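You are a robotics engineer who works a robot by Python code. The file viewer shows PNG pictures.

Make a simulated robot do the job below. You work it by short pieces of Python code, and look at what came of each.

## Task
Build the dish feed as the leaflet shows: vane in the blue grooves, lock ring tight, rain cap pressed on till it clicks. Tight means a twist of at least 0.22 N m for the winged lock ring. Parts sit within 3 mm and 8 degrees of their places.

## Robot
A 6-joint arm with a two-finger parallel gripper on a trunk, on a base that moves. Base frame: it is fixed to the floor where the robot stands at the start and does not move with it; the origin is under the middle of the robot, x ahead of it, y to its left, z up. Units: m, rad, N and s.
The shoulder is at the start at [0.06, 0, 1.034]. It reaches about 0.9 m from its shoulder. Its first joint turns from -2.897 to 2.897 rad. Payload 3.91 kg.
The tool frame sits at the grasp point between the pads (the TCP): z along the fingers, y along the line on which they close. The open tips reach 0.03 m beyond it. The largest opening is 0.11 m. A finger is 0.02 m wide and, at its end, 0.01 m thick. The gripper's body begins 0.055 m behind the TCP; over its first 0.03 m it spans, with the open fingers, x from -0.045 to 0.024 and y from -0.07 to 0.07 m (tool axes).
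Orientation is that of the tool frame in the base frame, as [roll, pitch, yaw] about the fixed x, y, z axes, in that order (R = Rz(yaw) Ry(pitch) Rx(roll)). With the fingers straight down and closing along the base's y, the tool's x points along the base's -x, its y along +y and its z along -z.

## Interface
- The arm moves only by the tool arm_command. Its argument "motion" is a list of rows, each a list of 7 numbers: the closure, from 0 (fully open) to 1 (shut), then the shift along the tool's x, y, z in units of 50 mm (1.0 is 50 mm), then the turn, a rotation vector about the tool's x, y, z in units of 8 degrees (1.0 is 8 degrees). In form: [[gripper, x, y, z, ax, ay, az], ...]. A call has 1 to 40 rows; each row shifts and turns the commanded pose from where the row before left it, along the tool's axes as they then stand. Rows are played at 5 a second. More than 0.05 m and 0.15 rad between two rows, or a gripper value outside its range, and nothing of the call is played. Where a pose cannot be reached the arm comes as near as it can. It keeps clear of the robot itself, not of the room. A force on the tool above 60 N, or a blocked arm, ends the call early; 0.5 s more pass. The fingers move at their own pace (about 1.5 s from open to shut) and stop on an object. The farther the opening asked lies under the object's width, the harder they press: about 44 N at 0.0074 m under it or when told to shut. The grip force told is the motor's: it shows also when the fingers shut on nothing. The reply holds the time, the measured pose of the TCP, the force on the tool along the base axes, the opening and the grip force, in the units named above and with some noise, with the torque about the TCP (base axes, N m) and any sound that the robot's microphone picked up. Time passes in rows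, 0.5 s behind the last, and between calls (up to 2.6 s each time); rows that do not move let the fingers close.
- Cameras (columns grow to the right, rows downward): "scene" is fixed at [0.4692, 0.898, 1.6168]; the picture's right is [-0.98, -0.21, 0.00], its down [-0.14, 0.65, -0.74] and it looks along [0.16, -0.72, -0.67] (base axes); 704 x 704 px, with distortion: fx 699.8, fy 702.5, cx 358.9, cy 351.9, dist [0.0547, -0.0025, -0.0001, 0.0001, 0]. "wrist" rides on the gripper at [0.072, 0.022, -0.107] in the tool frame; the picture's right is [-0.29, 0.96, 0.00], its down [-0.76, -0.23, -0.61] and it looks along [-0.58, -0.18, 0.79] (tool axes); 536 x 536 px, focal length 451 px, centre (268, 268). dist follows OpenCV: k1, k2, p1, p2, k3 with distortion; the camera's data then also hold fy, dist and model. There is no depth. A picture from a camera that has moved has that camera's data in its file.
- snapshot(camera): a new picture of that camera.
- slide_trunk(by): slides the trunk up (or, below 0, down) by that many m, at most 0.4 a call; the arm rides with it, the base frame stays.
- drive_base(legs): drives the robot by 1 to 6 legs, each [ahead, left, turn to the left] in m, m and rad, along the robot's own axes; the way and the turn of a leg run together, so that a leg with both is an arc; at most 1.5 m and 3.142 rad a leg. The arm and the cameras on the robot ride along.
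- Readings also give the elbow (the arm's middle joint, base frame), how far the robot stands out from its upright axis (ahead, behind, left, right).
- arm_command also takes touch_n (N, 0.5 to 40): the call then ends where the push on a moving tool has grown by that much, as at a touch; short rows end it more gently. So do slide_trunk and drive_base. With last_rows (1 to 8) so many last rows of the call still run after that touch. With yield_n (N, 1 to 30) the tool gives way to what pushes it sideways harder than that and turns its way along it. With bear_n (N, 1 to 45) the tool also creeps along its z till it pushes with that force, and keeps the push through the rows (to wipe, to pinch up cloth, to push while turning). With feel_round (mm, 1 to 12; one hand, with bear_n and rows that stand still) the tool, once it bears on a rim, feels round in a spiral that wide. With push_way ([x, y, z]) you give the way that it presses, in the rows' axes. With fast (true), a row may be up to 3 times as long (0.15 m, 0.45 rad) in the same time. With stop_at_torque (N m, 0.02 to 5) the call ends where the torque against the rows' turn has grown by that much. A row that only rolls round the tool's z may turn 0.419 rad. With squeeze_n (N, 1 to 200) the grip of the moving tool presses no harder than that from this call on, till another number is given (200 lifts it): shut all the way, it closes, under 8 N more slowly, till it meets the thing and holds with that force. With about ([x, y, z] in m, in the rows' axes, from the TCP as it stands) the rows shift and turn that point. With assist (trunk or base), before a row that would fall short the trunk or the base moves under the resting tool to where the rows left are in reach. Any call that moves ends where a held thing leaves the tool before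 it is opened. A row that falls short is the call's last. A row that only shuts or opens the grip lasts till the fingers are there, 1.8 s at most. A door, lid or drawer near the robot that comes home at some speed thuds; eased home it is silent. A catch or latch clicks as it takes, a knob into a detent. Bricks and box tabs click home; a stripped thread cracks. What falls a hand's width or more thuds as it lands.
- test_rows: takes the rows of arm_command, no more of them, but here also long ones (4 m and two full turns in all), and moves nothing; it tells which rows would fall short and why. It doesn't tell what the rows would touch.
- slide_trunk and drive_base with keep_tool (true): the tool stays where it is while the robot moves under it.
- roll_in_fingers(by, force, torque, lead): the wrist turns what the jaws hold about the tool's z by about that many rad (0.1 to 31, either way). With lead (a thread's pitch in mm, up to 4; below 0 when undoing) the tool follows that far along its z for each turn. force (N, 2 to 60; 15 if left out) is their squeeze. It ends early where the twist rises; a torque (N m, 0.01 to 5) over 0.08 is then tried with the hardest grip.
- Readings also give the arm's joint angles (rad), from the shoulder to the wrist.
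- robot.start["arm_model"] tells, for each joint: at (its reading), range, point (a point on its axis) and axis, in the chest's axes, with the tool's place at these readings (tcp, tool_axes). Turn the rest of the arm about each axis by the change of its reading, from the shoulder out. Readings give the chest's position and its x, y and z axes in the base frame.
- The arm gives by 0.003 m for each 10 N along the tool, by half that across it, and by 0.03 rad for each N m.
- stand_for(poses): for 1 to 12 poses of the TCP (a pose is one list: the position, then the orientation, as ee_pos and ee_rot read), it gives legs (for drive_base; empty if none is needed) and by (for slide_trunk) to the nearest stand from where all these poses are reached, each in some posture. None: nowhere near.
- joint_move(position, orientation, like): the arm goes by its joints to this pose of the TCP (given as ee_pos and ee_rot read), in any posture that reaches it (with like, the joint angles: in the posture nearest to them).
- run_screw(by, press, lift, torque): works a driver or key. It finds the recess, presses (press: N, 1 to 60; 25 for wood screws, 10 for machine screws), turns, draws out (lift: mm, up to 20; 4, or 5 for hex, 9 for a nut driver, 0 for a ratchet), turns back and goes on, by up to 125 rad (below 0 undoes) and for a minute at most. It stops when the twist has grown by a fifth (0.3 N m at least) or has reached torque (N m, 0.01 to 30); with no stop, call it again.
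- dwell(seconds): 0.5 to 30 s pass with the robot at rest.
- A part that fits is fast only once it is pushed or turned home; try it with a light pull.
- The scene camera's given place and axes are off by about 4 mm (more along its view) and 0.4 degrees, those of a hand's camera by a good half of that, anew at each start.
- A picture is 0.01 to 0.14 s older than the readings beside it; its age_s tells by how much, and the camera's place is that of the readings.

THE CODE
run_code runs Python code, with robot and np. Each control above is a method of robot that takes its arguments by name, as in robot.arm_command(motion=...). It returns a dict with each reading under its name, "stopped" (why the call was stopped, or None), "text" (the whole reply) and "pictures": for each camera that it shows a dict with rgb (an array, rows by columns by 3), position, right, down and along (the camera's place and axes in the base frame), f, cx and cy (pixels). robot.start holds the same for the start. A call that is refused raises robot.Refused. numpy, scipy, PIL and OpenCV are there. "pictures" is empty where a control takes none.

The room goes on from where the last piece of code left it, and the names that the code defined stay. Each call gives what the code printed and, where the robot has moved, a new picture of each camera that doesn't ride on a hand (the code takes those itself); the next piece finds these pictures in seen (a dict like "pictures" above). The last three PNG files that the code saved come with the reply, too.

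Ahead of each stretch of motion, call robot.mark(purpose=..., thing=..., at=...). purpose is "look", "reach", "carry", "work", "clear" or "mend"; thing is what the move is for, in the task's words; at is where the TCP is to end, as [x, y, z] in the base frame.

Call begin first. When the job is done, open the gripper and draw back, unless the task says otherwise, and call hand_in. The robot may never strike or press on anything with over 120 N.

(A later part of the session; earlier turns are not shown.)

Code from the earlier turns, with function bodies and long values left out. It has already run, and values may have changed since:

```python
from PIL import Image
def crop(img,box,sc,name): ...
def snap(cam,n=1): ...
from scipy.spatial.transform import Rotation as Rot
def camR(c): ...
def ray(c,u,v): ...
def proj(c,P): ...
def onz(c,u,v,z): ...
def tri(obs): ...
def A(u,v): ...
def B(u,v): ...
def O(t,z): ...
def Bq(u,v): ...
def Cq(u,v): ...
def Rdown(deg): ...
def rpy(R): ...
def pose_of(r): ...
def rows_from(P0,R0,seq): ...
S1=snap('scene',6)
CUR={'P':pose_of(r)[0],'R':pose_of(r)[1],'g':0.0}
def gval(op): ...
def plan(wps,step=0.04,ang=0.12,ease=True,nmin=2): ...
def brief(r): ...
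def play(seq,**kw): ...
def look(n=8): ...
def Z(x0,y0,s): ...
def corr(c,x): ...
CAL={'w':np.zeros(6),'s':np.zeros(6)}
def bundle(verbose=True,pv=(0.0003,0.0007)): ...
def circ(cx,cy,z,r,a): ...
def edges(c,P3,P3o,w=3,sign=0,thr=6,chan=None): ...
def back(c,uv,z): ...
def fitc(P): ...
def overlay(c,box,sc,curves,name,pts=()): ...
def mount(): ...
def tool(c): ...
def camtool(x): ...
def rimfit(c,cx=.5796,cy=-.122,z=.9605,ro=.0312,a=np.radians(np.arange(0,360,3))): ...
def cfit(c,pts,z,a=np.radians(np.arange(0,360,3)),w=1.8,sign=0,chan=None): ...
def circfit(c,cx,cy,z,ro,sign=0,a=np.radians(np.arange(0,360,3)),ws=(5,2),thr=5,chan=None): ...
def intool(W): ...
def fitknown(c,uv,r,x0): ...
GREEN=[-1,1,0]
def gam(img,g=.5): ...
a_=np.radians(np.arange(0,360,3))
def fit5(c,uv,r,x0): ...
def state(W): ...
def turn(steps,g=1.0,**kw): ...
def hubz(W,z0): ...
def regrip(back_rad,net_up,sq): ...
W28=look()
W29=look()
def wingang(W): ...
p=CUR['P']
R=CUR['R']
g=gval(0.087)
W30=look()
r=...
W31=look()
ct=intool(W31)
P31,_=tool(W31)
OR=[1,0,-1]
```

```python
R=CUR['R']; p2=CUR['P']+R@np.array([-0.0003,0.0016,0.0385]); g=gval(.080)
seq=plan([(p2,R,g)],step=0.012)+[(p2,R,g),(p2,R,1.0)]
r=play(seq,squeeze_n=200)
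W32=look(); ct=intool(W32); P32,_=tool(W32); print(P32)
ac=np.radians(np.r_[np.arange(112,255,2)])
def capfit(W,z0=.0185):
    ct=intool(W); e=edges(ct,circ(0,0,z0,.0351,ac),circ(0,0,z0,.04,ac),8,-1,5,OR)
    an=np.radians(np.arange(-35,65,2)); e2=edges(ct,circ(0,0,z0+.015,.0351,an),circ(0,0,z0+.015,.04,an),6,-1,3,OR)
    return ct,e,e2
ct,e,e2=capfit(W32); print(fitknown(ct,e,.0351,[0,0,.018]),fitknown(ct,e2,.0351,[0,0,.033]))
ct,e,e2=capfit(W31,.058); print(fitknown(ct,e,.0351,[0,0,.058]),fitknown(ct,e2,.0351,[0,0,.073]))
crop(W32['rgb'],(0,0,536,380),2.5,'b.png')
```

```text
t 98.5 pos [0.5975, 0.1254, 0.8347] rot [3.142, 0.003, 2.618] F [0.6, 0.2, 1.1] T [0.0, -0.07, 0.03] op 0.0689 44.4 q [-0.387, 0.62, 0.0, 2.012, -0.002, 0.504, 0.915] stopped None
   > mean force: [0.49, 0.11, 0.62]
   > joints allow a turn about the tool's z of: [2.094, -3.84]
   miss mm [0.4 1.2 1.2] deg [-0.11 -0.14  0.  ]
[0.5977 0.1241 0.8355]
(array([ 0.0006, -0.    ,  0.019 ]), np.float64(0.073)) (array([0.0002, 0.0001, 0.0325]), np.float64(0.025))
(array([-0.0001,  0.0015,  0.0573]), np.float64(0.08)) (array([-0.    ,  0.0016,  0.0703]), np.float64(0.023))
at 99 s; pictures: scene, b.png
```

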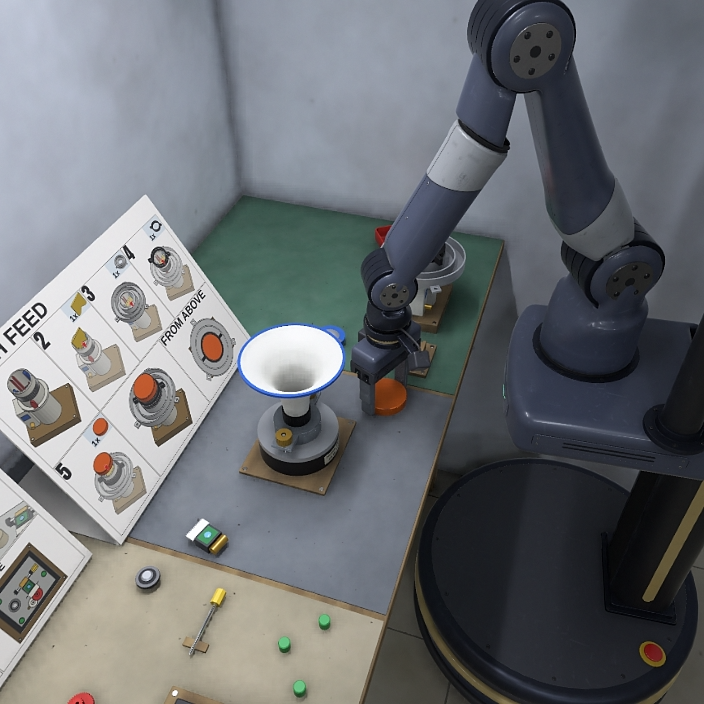

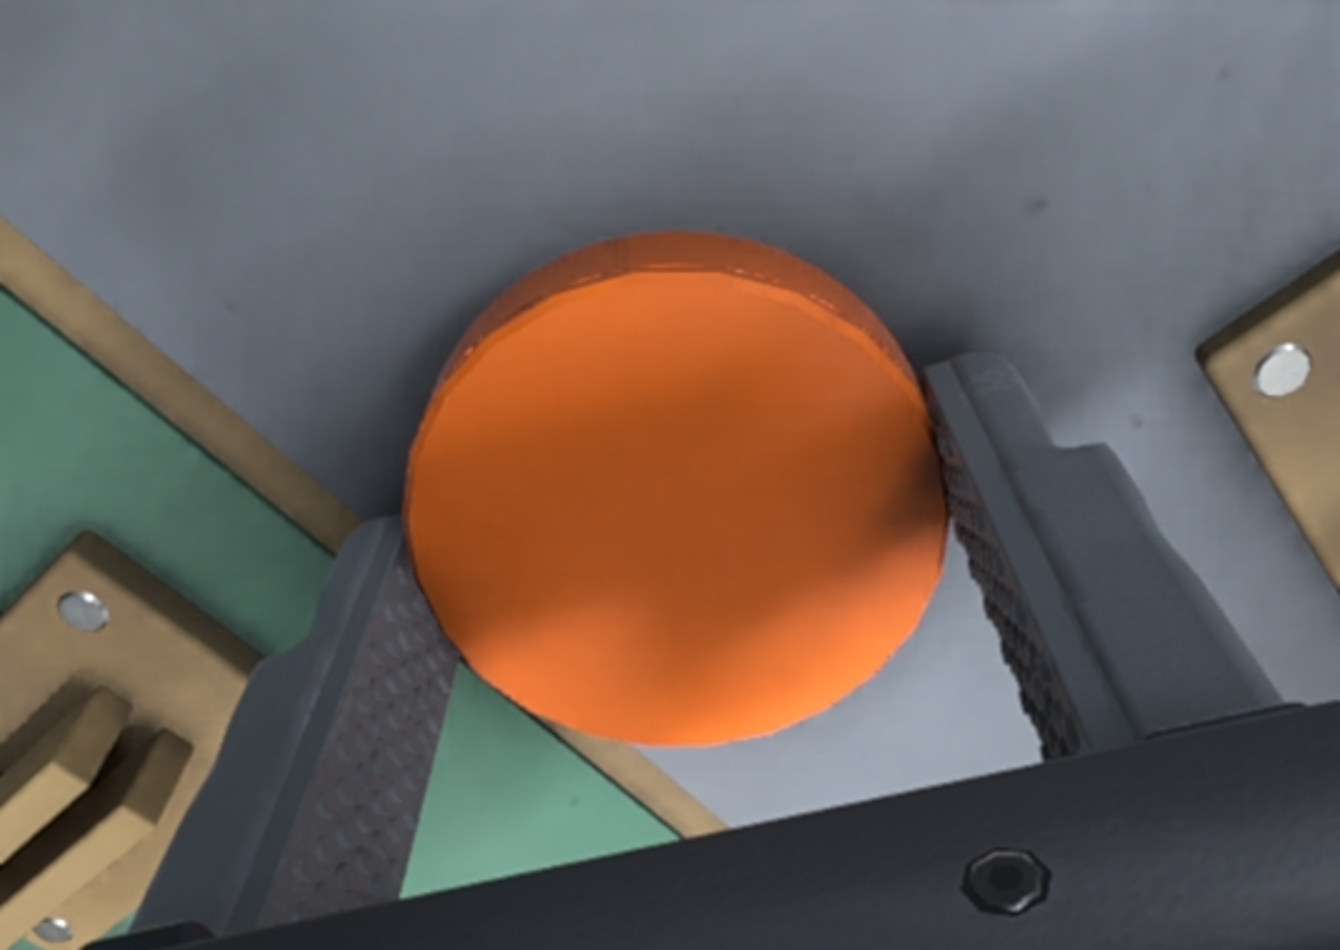

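```python
robot.mark(purpose="carry",thing="rain cap",at=[0.580,-0.121,1.0])
p=CUR['P']
r=play(plan([(p+[-.001,-.002,.04],Rdown(149),1),([0.589,0.07,0.99],Rdown(144),1),([0.583,-0.05,1.022],Rdown(138),1),([0.5799,-0.1208,1.001],Rdown(135),1)],step=0.034))
W33=look(); P33,R33=tool(W33); print(P33,np.degrees(Rot.from_matrix(R33@CUR['R'].T).as_rotvec()))
ct,e,e2=capfit(W33); print('cap',fitknown(ct,e,.0351,[0,0,.018]),fitknown(ct,e2,.0351,[0,0,.033]))
ao=np.radians(np.r_[np.arange(62,90,1.5),np.arange(125,260,2),np.arange(285,335,1.5)])
def outerfit(W):
    ct=intool(W); z=tool(W)[0][2]-.919; x=np.array([0,0,z])
    for w in (8,2.5):
        e=np.vstack([edges(ct,circ(*x,.0758,q),circ(*x,.08,q),w,1,2,GREEN) for q in (np.radians(np.arange(62,90,1.5)),np.radians(np.arange(125,260,2)),np.radians(np.arange(285,335,1.5)))])
        x,m=fitknown(ct,e,.0758,x)
    return x,m,len(e)
ct=intool(W30); t=circfit(ct,0,0,.049,.0311,-1,ws=(5,2)); e=edges(ct,circ(*t[0],t[1],a_),circ(*t[0],.04,a_),2,-1,3); rim30=fitknown(ct,e,.0311,t[0])[0]
o30=outerfit(W30); o33=outerfit(W33); print(rim30,state(W30),o30,o33,'rim now',rim30+o33[0]-o30[0])
crop(W33['rgb'],(0,0,536,380),2.5,'b.png'); crop(W30['rgb'],(0,0,536,380),2.5,'a.png')
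S33=snap('scene',6); crop(S33['rgb'],(370,180,480,300),8,'c.png')
```

```text
t 102.0 pos [0.5798, -0.1226, 1.0005] rot [3.141, -0.004, 2.351] F [0.1, -0.5, 0.2] T [0.02, -0.05, 0.02] op 0.0689 43.5 q [0.408, 0.171, 0.0, 1.918, 0.003, 1.056, 0.379] stopped None
   > joints allow a turn about the tool's z of: [2.618, -3.316]
   miss mm [-0.1 -1.8 -0.5] deg [ 0.19  0.14 -0.3 ]
[ 0.5798 -0.121   1.0006] [ 0.0861  0.0316 -0.0831]
cap (array([-0.0013, -0.0001,  0.0212]), np.float64(0.096)) (array([0.0007, 0.0002, 0.0302]), np.float64(0.033))
[0.0003 0.     0.0487] (array([-0.0018, -0.0006,  0.0515]), np.float64(0.045)) (array([ 0.0007, -0.0007,  0.0905]), np.float64(0.054), 86) (array([ 0.0004, -0.0002,  0.0825]), np.float64(0.064), 64) rim now [-0.      0.0005  0.0408]
at 102 s; pictures: scene, b.png, a.png, c.png
```

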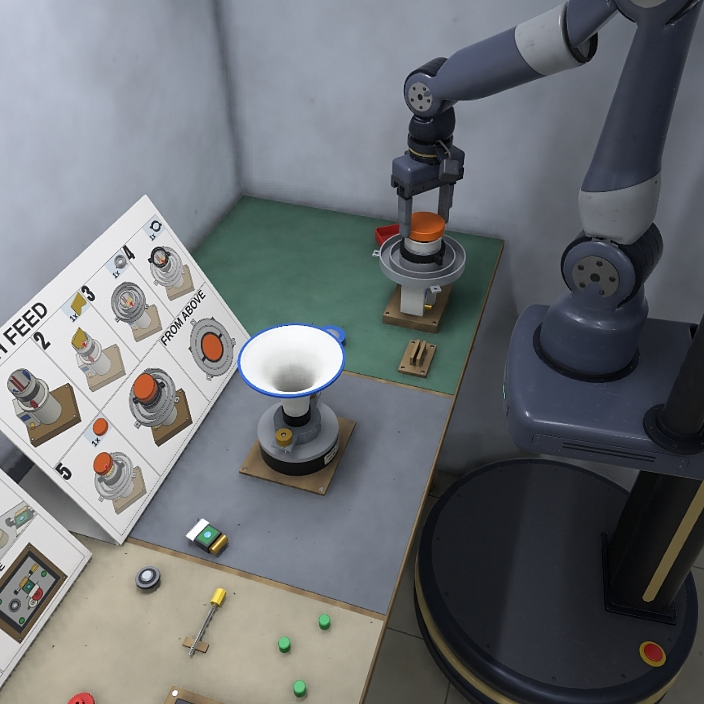

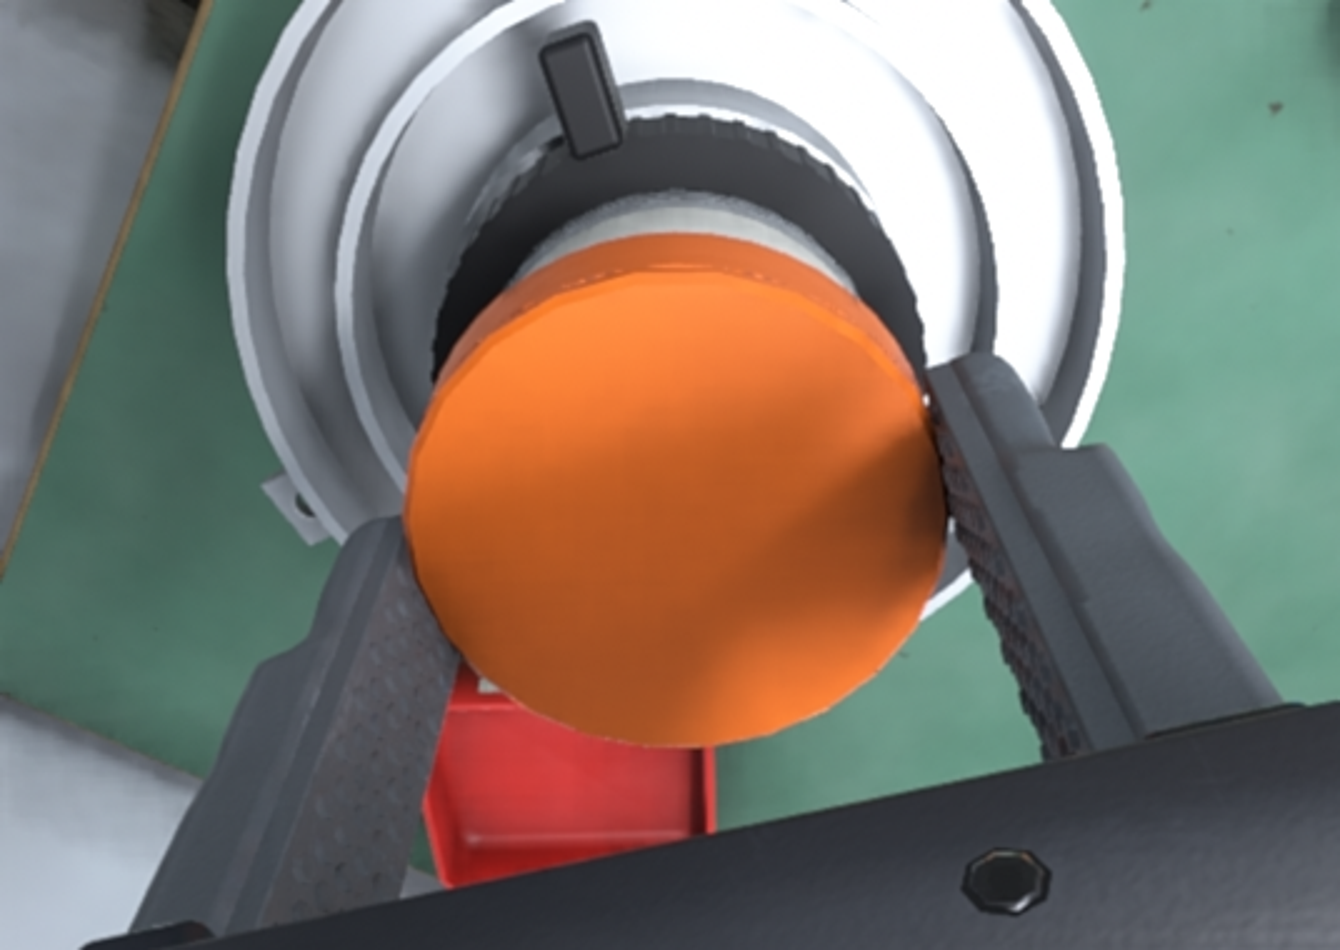

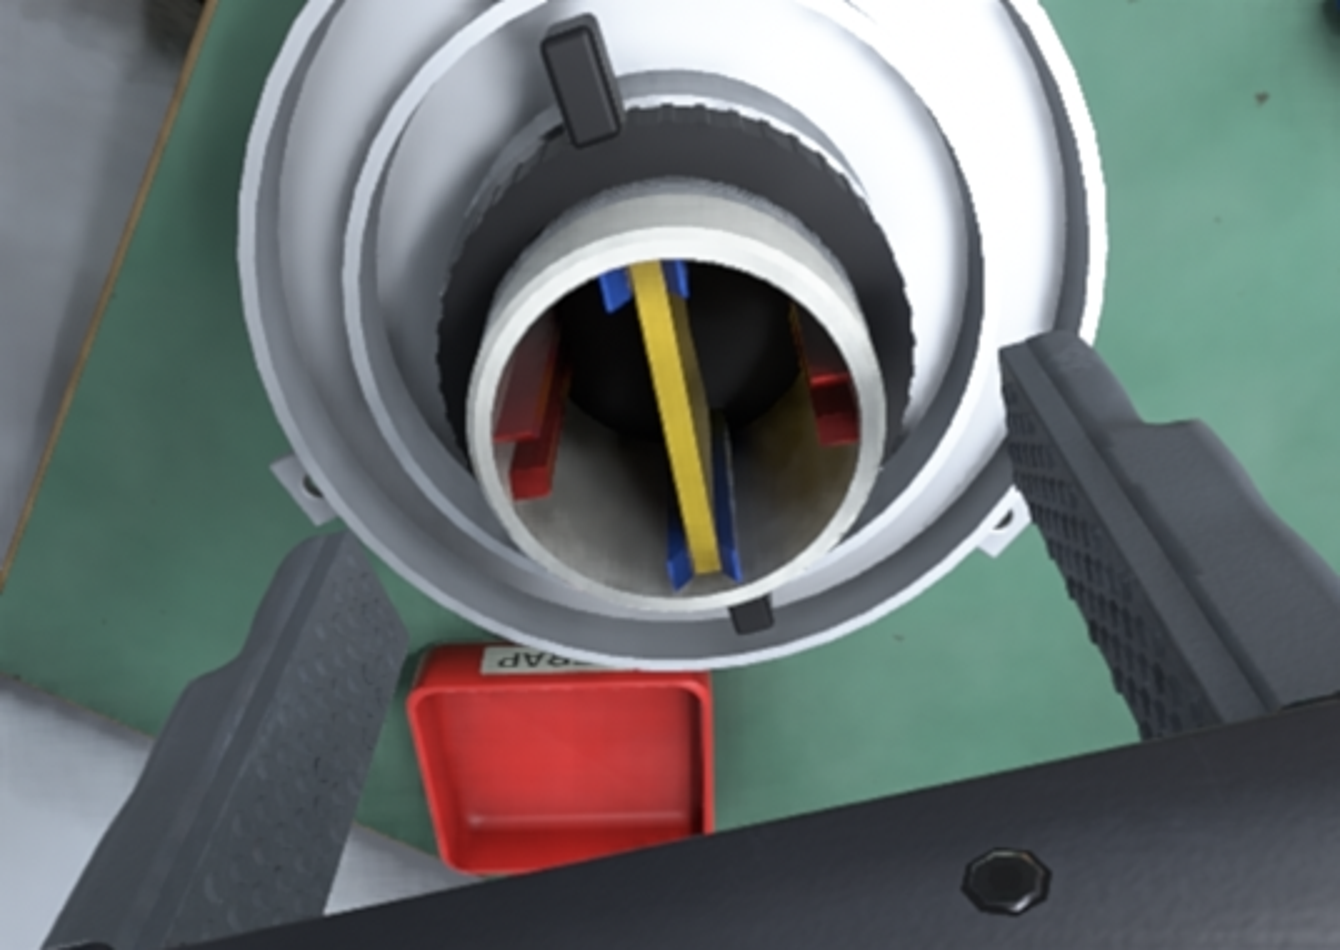

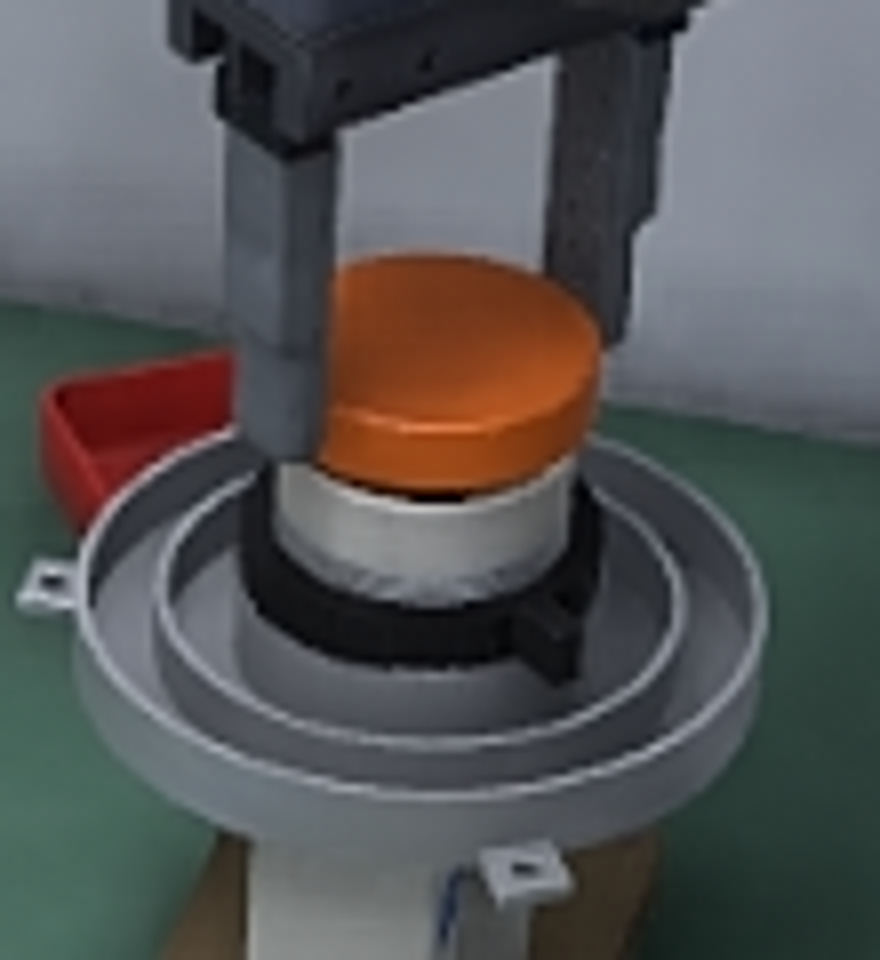

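```python
robot.mark(purpose="work",thing="rain cap",at=[0.580,-0.121,0.980])
R=CUR['R']; p1=CUR['P']+R@np.array([-0.0005,0.0004,0.003])
zs=list(np.arange(1,5)*.003)+list(.012+np.arange(1,10)*.002)
r=play([(p1,R,1)]+[(p1-[0,0,z],R,1) for z in zs],touch_n=30)
W34=look(); print(tool(W34)[0],outerfit(W34))
crop(W34['rgb'],(0,0,536,380),2.5,'b.png')
S34=snap('scene',6); crop(S34['rgb'],(370,180,480,300),8,'c.png')
```

```text
t 105.2 pos [0.581, -0.1209, 0.9829] rot [3.139, -0.004, 2.357] F [-4.0, 1.9, 0.5] T [-0.03, -0.1, 0.03] op 0.0689 44.0 q [0.407, 0.204, 0.0, 1.944, 0.003, 0.995, 0.379] stopped stopped in row 14: the force on the tool changed by as much as was asked; the commanded pose now lies on the row's line, as far along as the tool got
   > joints allow a turn about the tool's z of: [2.618, -3.316]
   > heard: snap
   > stopped in row 14: the force on the tool changed by as much as was asked; the commanded pose now lies on the row's line, as far along as the tool got
   miss mm [ 0.5 -0.  14.9] deg [0.27 0.06 0.05]
[ 0.5808 -0.1207  0.9834] (array([-0.    , -0.0009,  0.0645]), np.float64(0.071), 83)
at 105 s; pictures: scene, b.png, c.png
```

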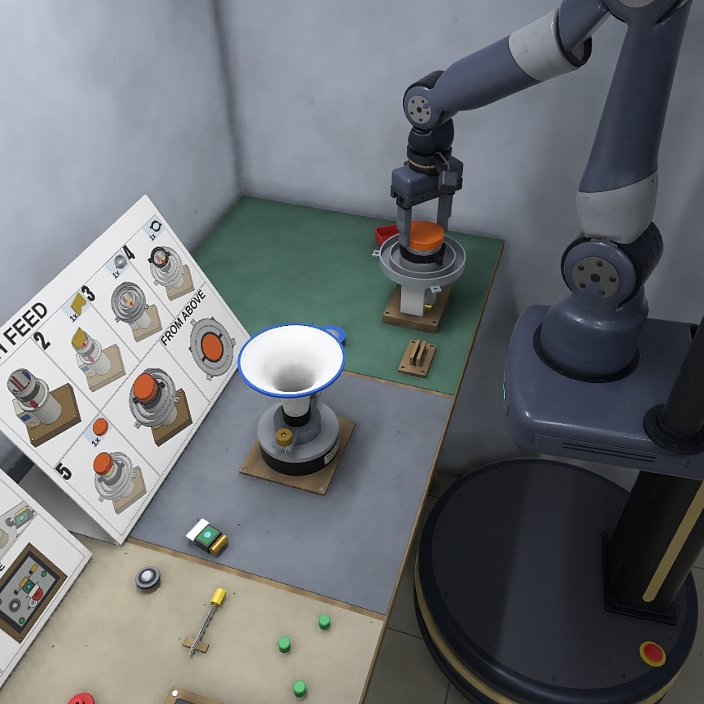

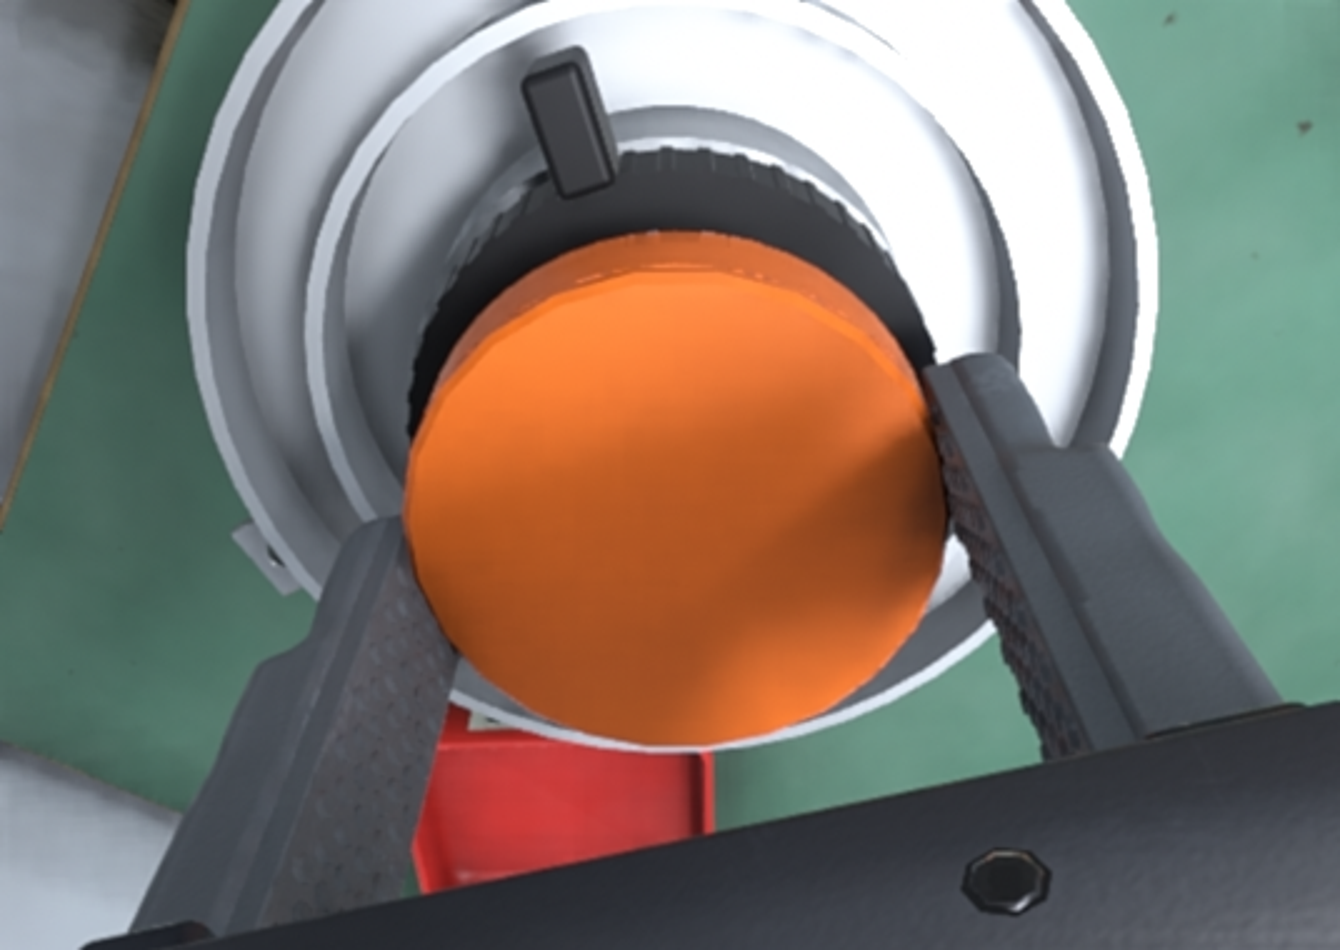

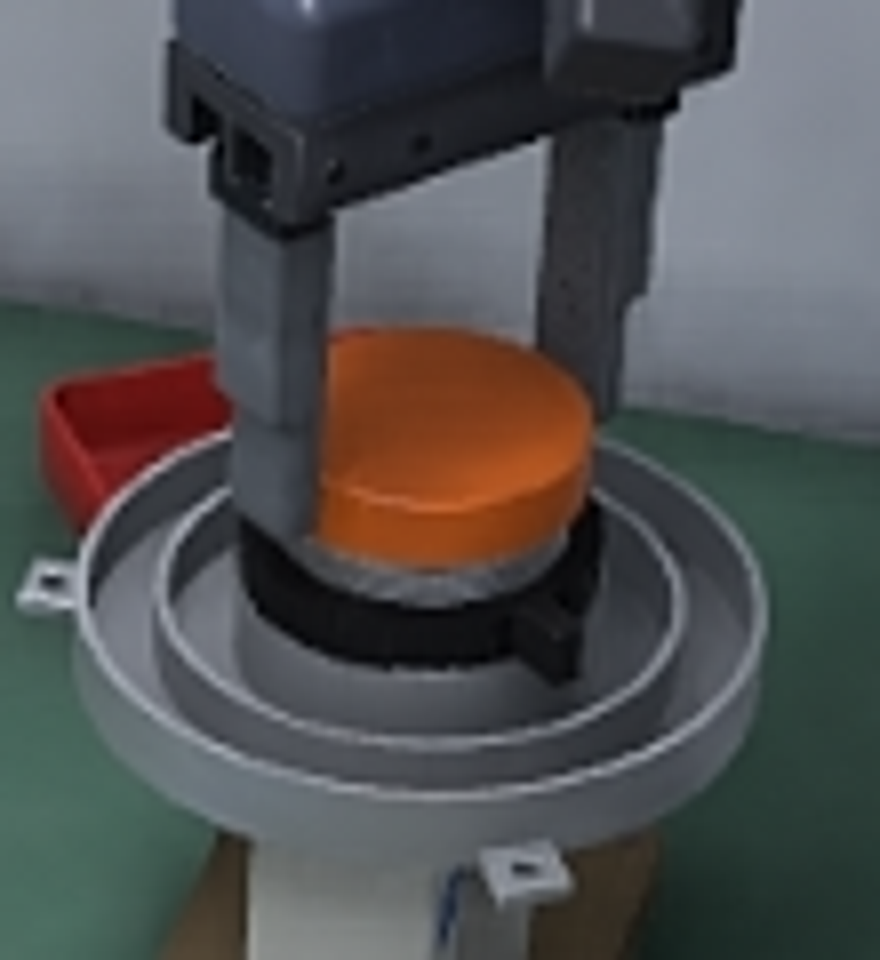

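```python
CUR['P']=np.array([CUR['P'][0],CUR['P'][1],0.983])
robot.mark(purpose="work",thing="rain cap",at=[0.580,-0.121,0.984])
p=CUR['P'];R=CUR['R']
r=play([(p+[0,0,.0008],R,1),(p+[0,0,.0016],R,1),(p+[0,0,.0016],R,1),(p+[0,0,.0016],R,1)],touch_n=6)
W35=look(); print(outerfit(W35))
```

```text
t 106.2 pos [0.581, -0.1209, 0.9829] rot [3.139, -0.002, 2.357] F [-0.6, -1.6, -3.5] T [-0.04, -0.03, 0.04] op 0.0689 43.4 q [0.407, 0.204, 0.0, 1.946, 0.003, 0.993, 0.379] stopped None
   > mean force: [-0.98, -0.49, -3.57]
   > joints allow a turn about the tool's z of: [2.618, -3.316]
   miss mm [ 0.5 -0.  -1.7] deg [ 0.19 -0.02  0.05]
(array([-0.    , -0.0009,  0.0645]), np.float64(0.067), 83)
at 106 s; pictures: scene
```

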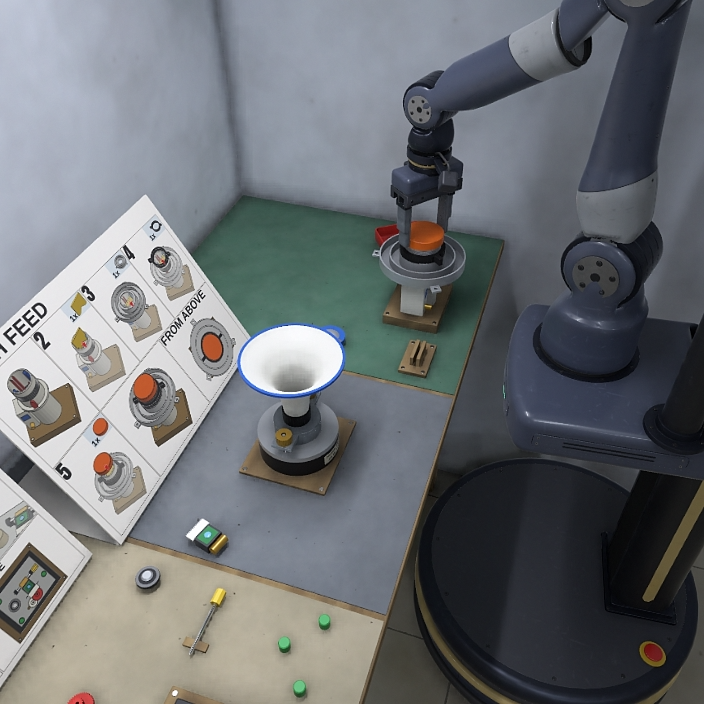

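```python
robot.mark(purpose="clear",thing="rain cap",at=[0.570,-0.115,1.12])
p=CUR['P'];R=CUR['R']; CUR['g']=gval(.084)
r=play([(p,R,gval(.084))]+plan([(p+[0,0,.04],R,gval(.10)),([0.570,-0.115,1.12],R,0.0)],step=0.03))
W36=look(); S36=snap('scene',10)
crop(W36['rgb'],(60,0,476,300),2.6,'b.png'); crop(S36['rgb'],(360,200,490,345),7,'c.png')
d=np.abs(S36['rgb'].astype(int)-S1['rgb'].astype(int)).max(2); Image.fromarray(np.clip(d*4,0,255).astype(np.uint8)).save('a.png')
```

```text
t 108.3 pos [0.5709, -0.1162, 1.1216] rot [3.141, 0.002, 2.356] F [-0.3, -0.1, 1.3] T [0.02, 0.02, -0.01] op 0.1084 0.0 q [0.407, -0.007, 0.0, 1.702, 0.002, 1.442, 0.38] stopped None
   > joints allow a turn about the tool's z of: [2.618, -3.316]
   miss mm [ 0.9 -1.2  1.6] deg [-0.06 -0.11 -0.01]
at 108 s; pictures: scene, b.png, c.png, a.png
```

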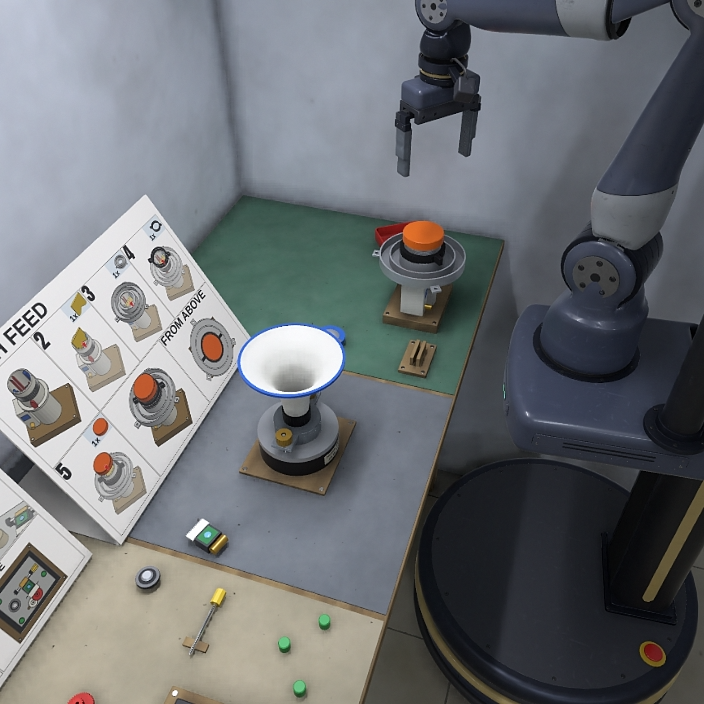

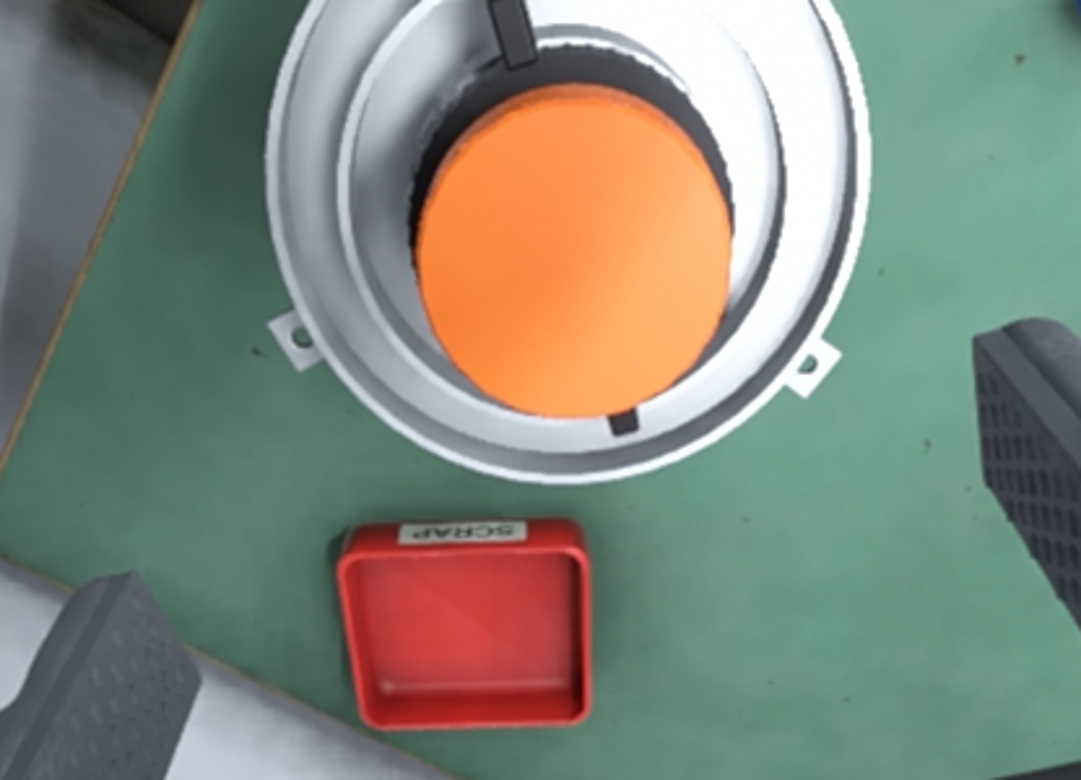

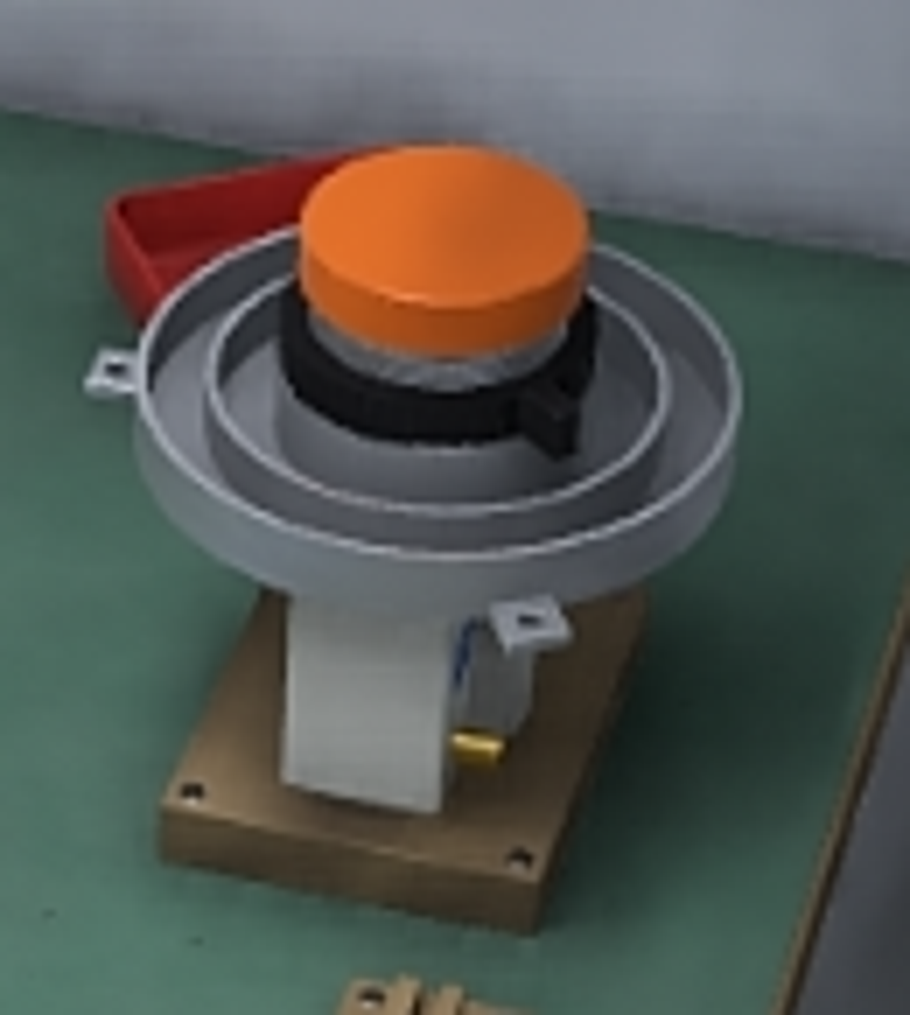

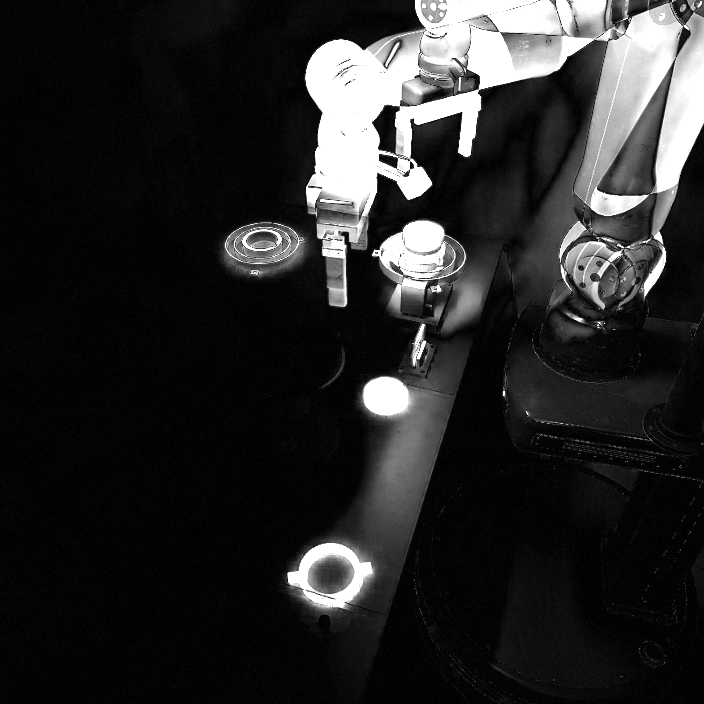

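Request:
hand_in()

```text
Handed in.
```

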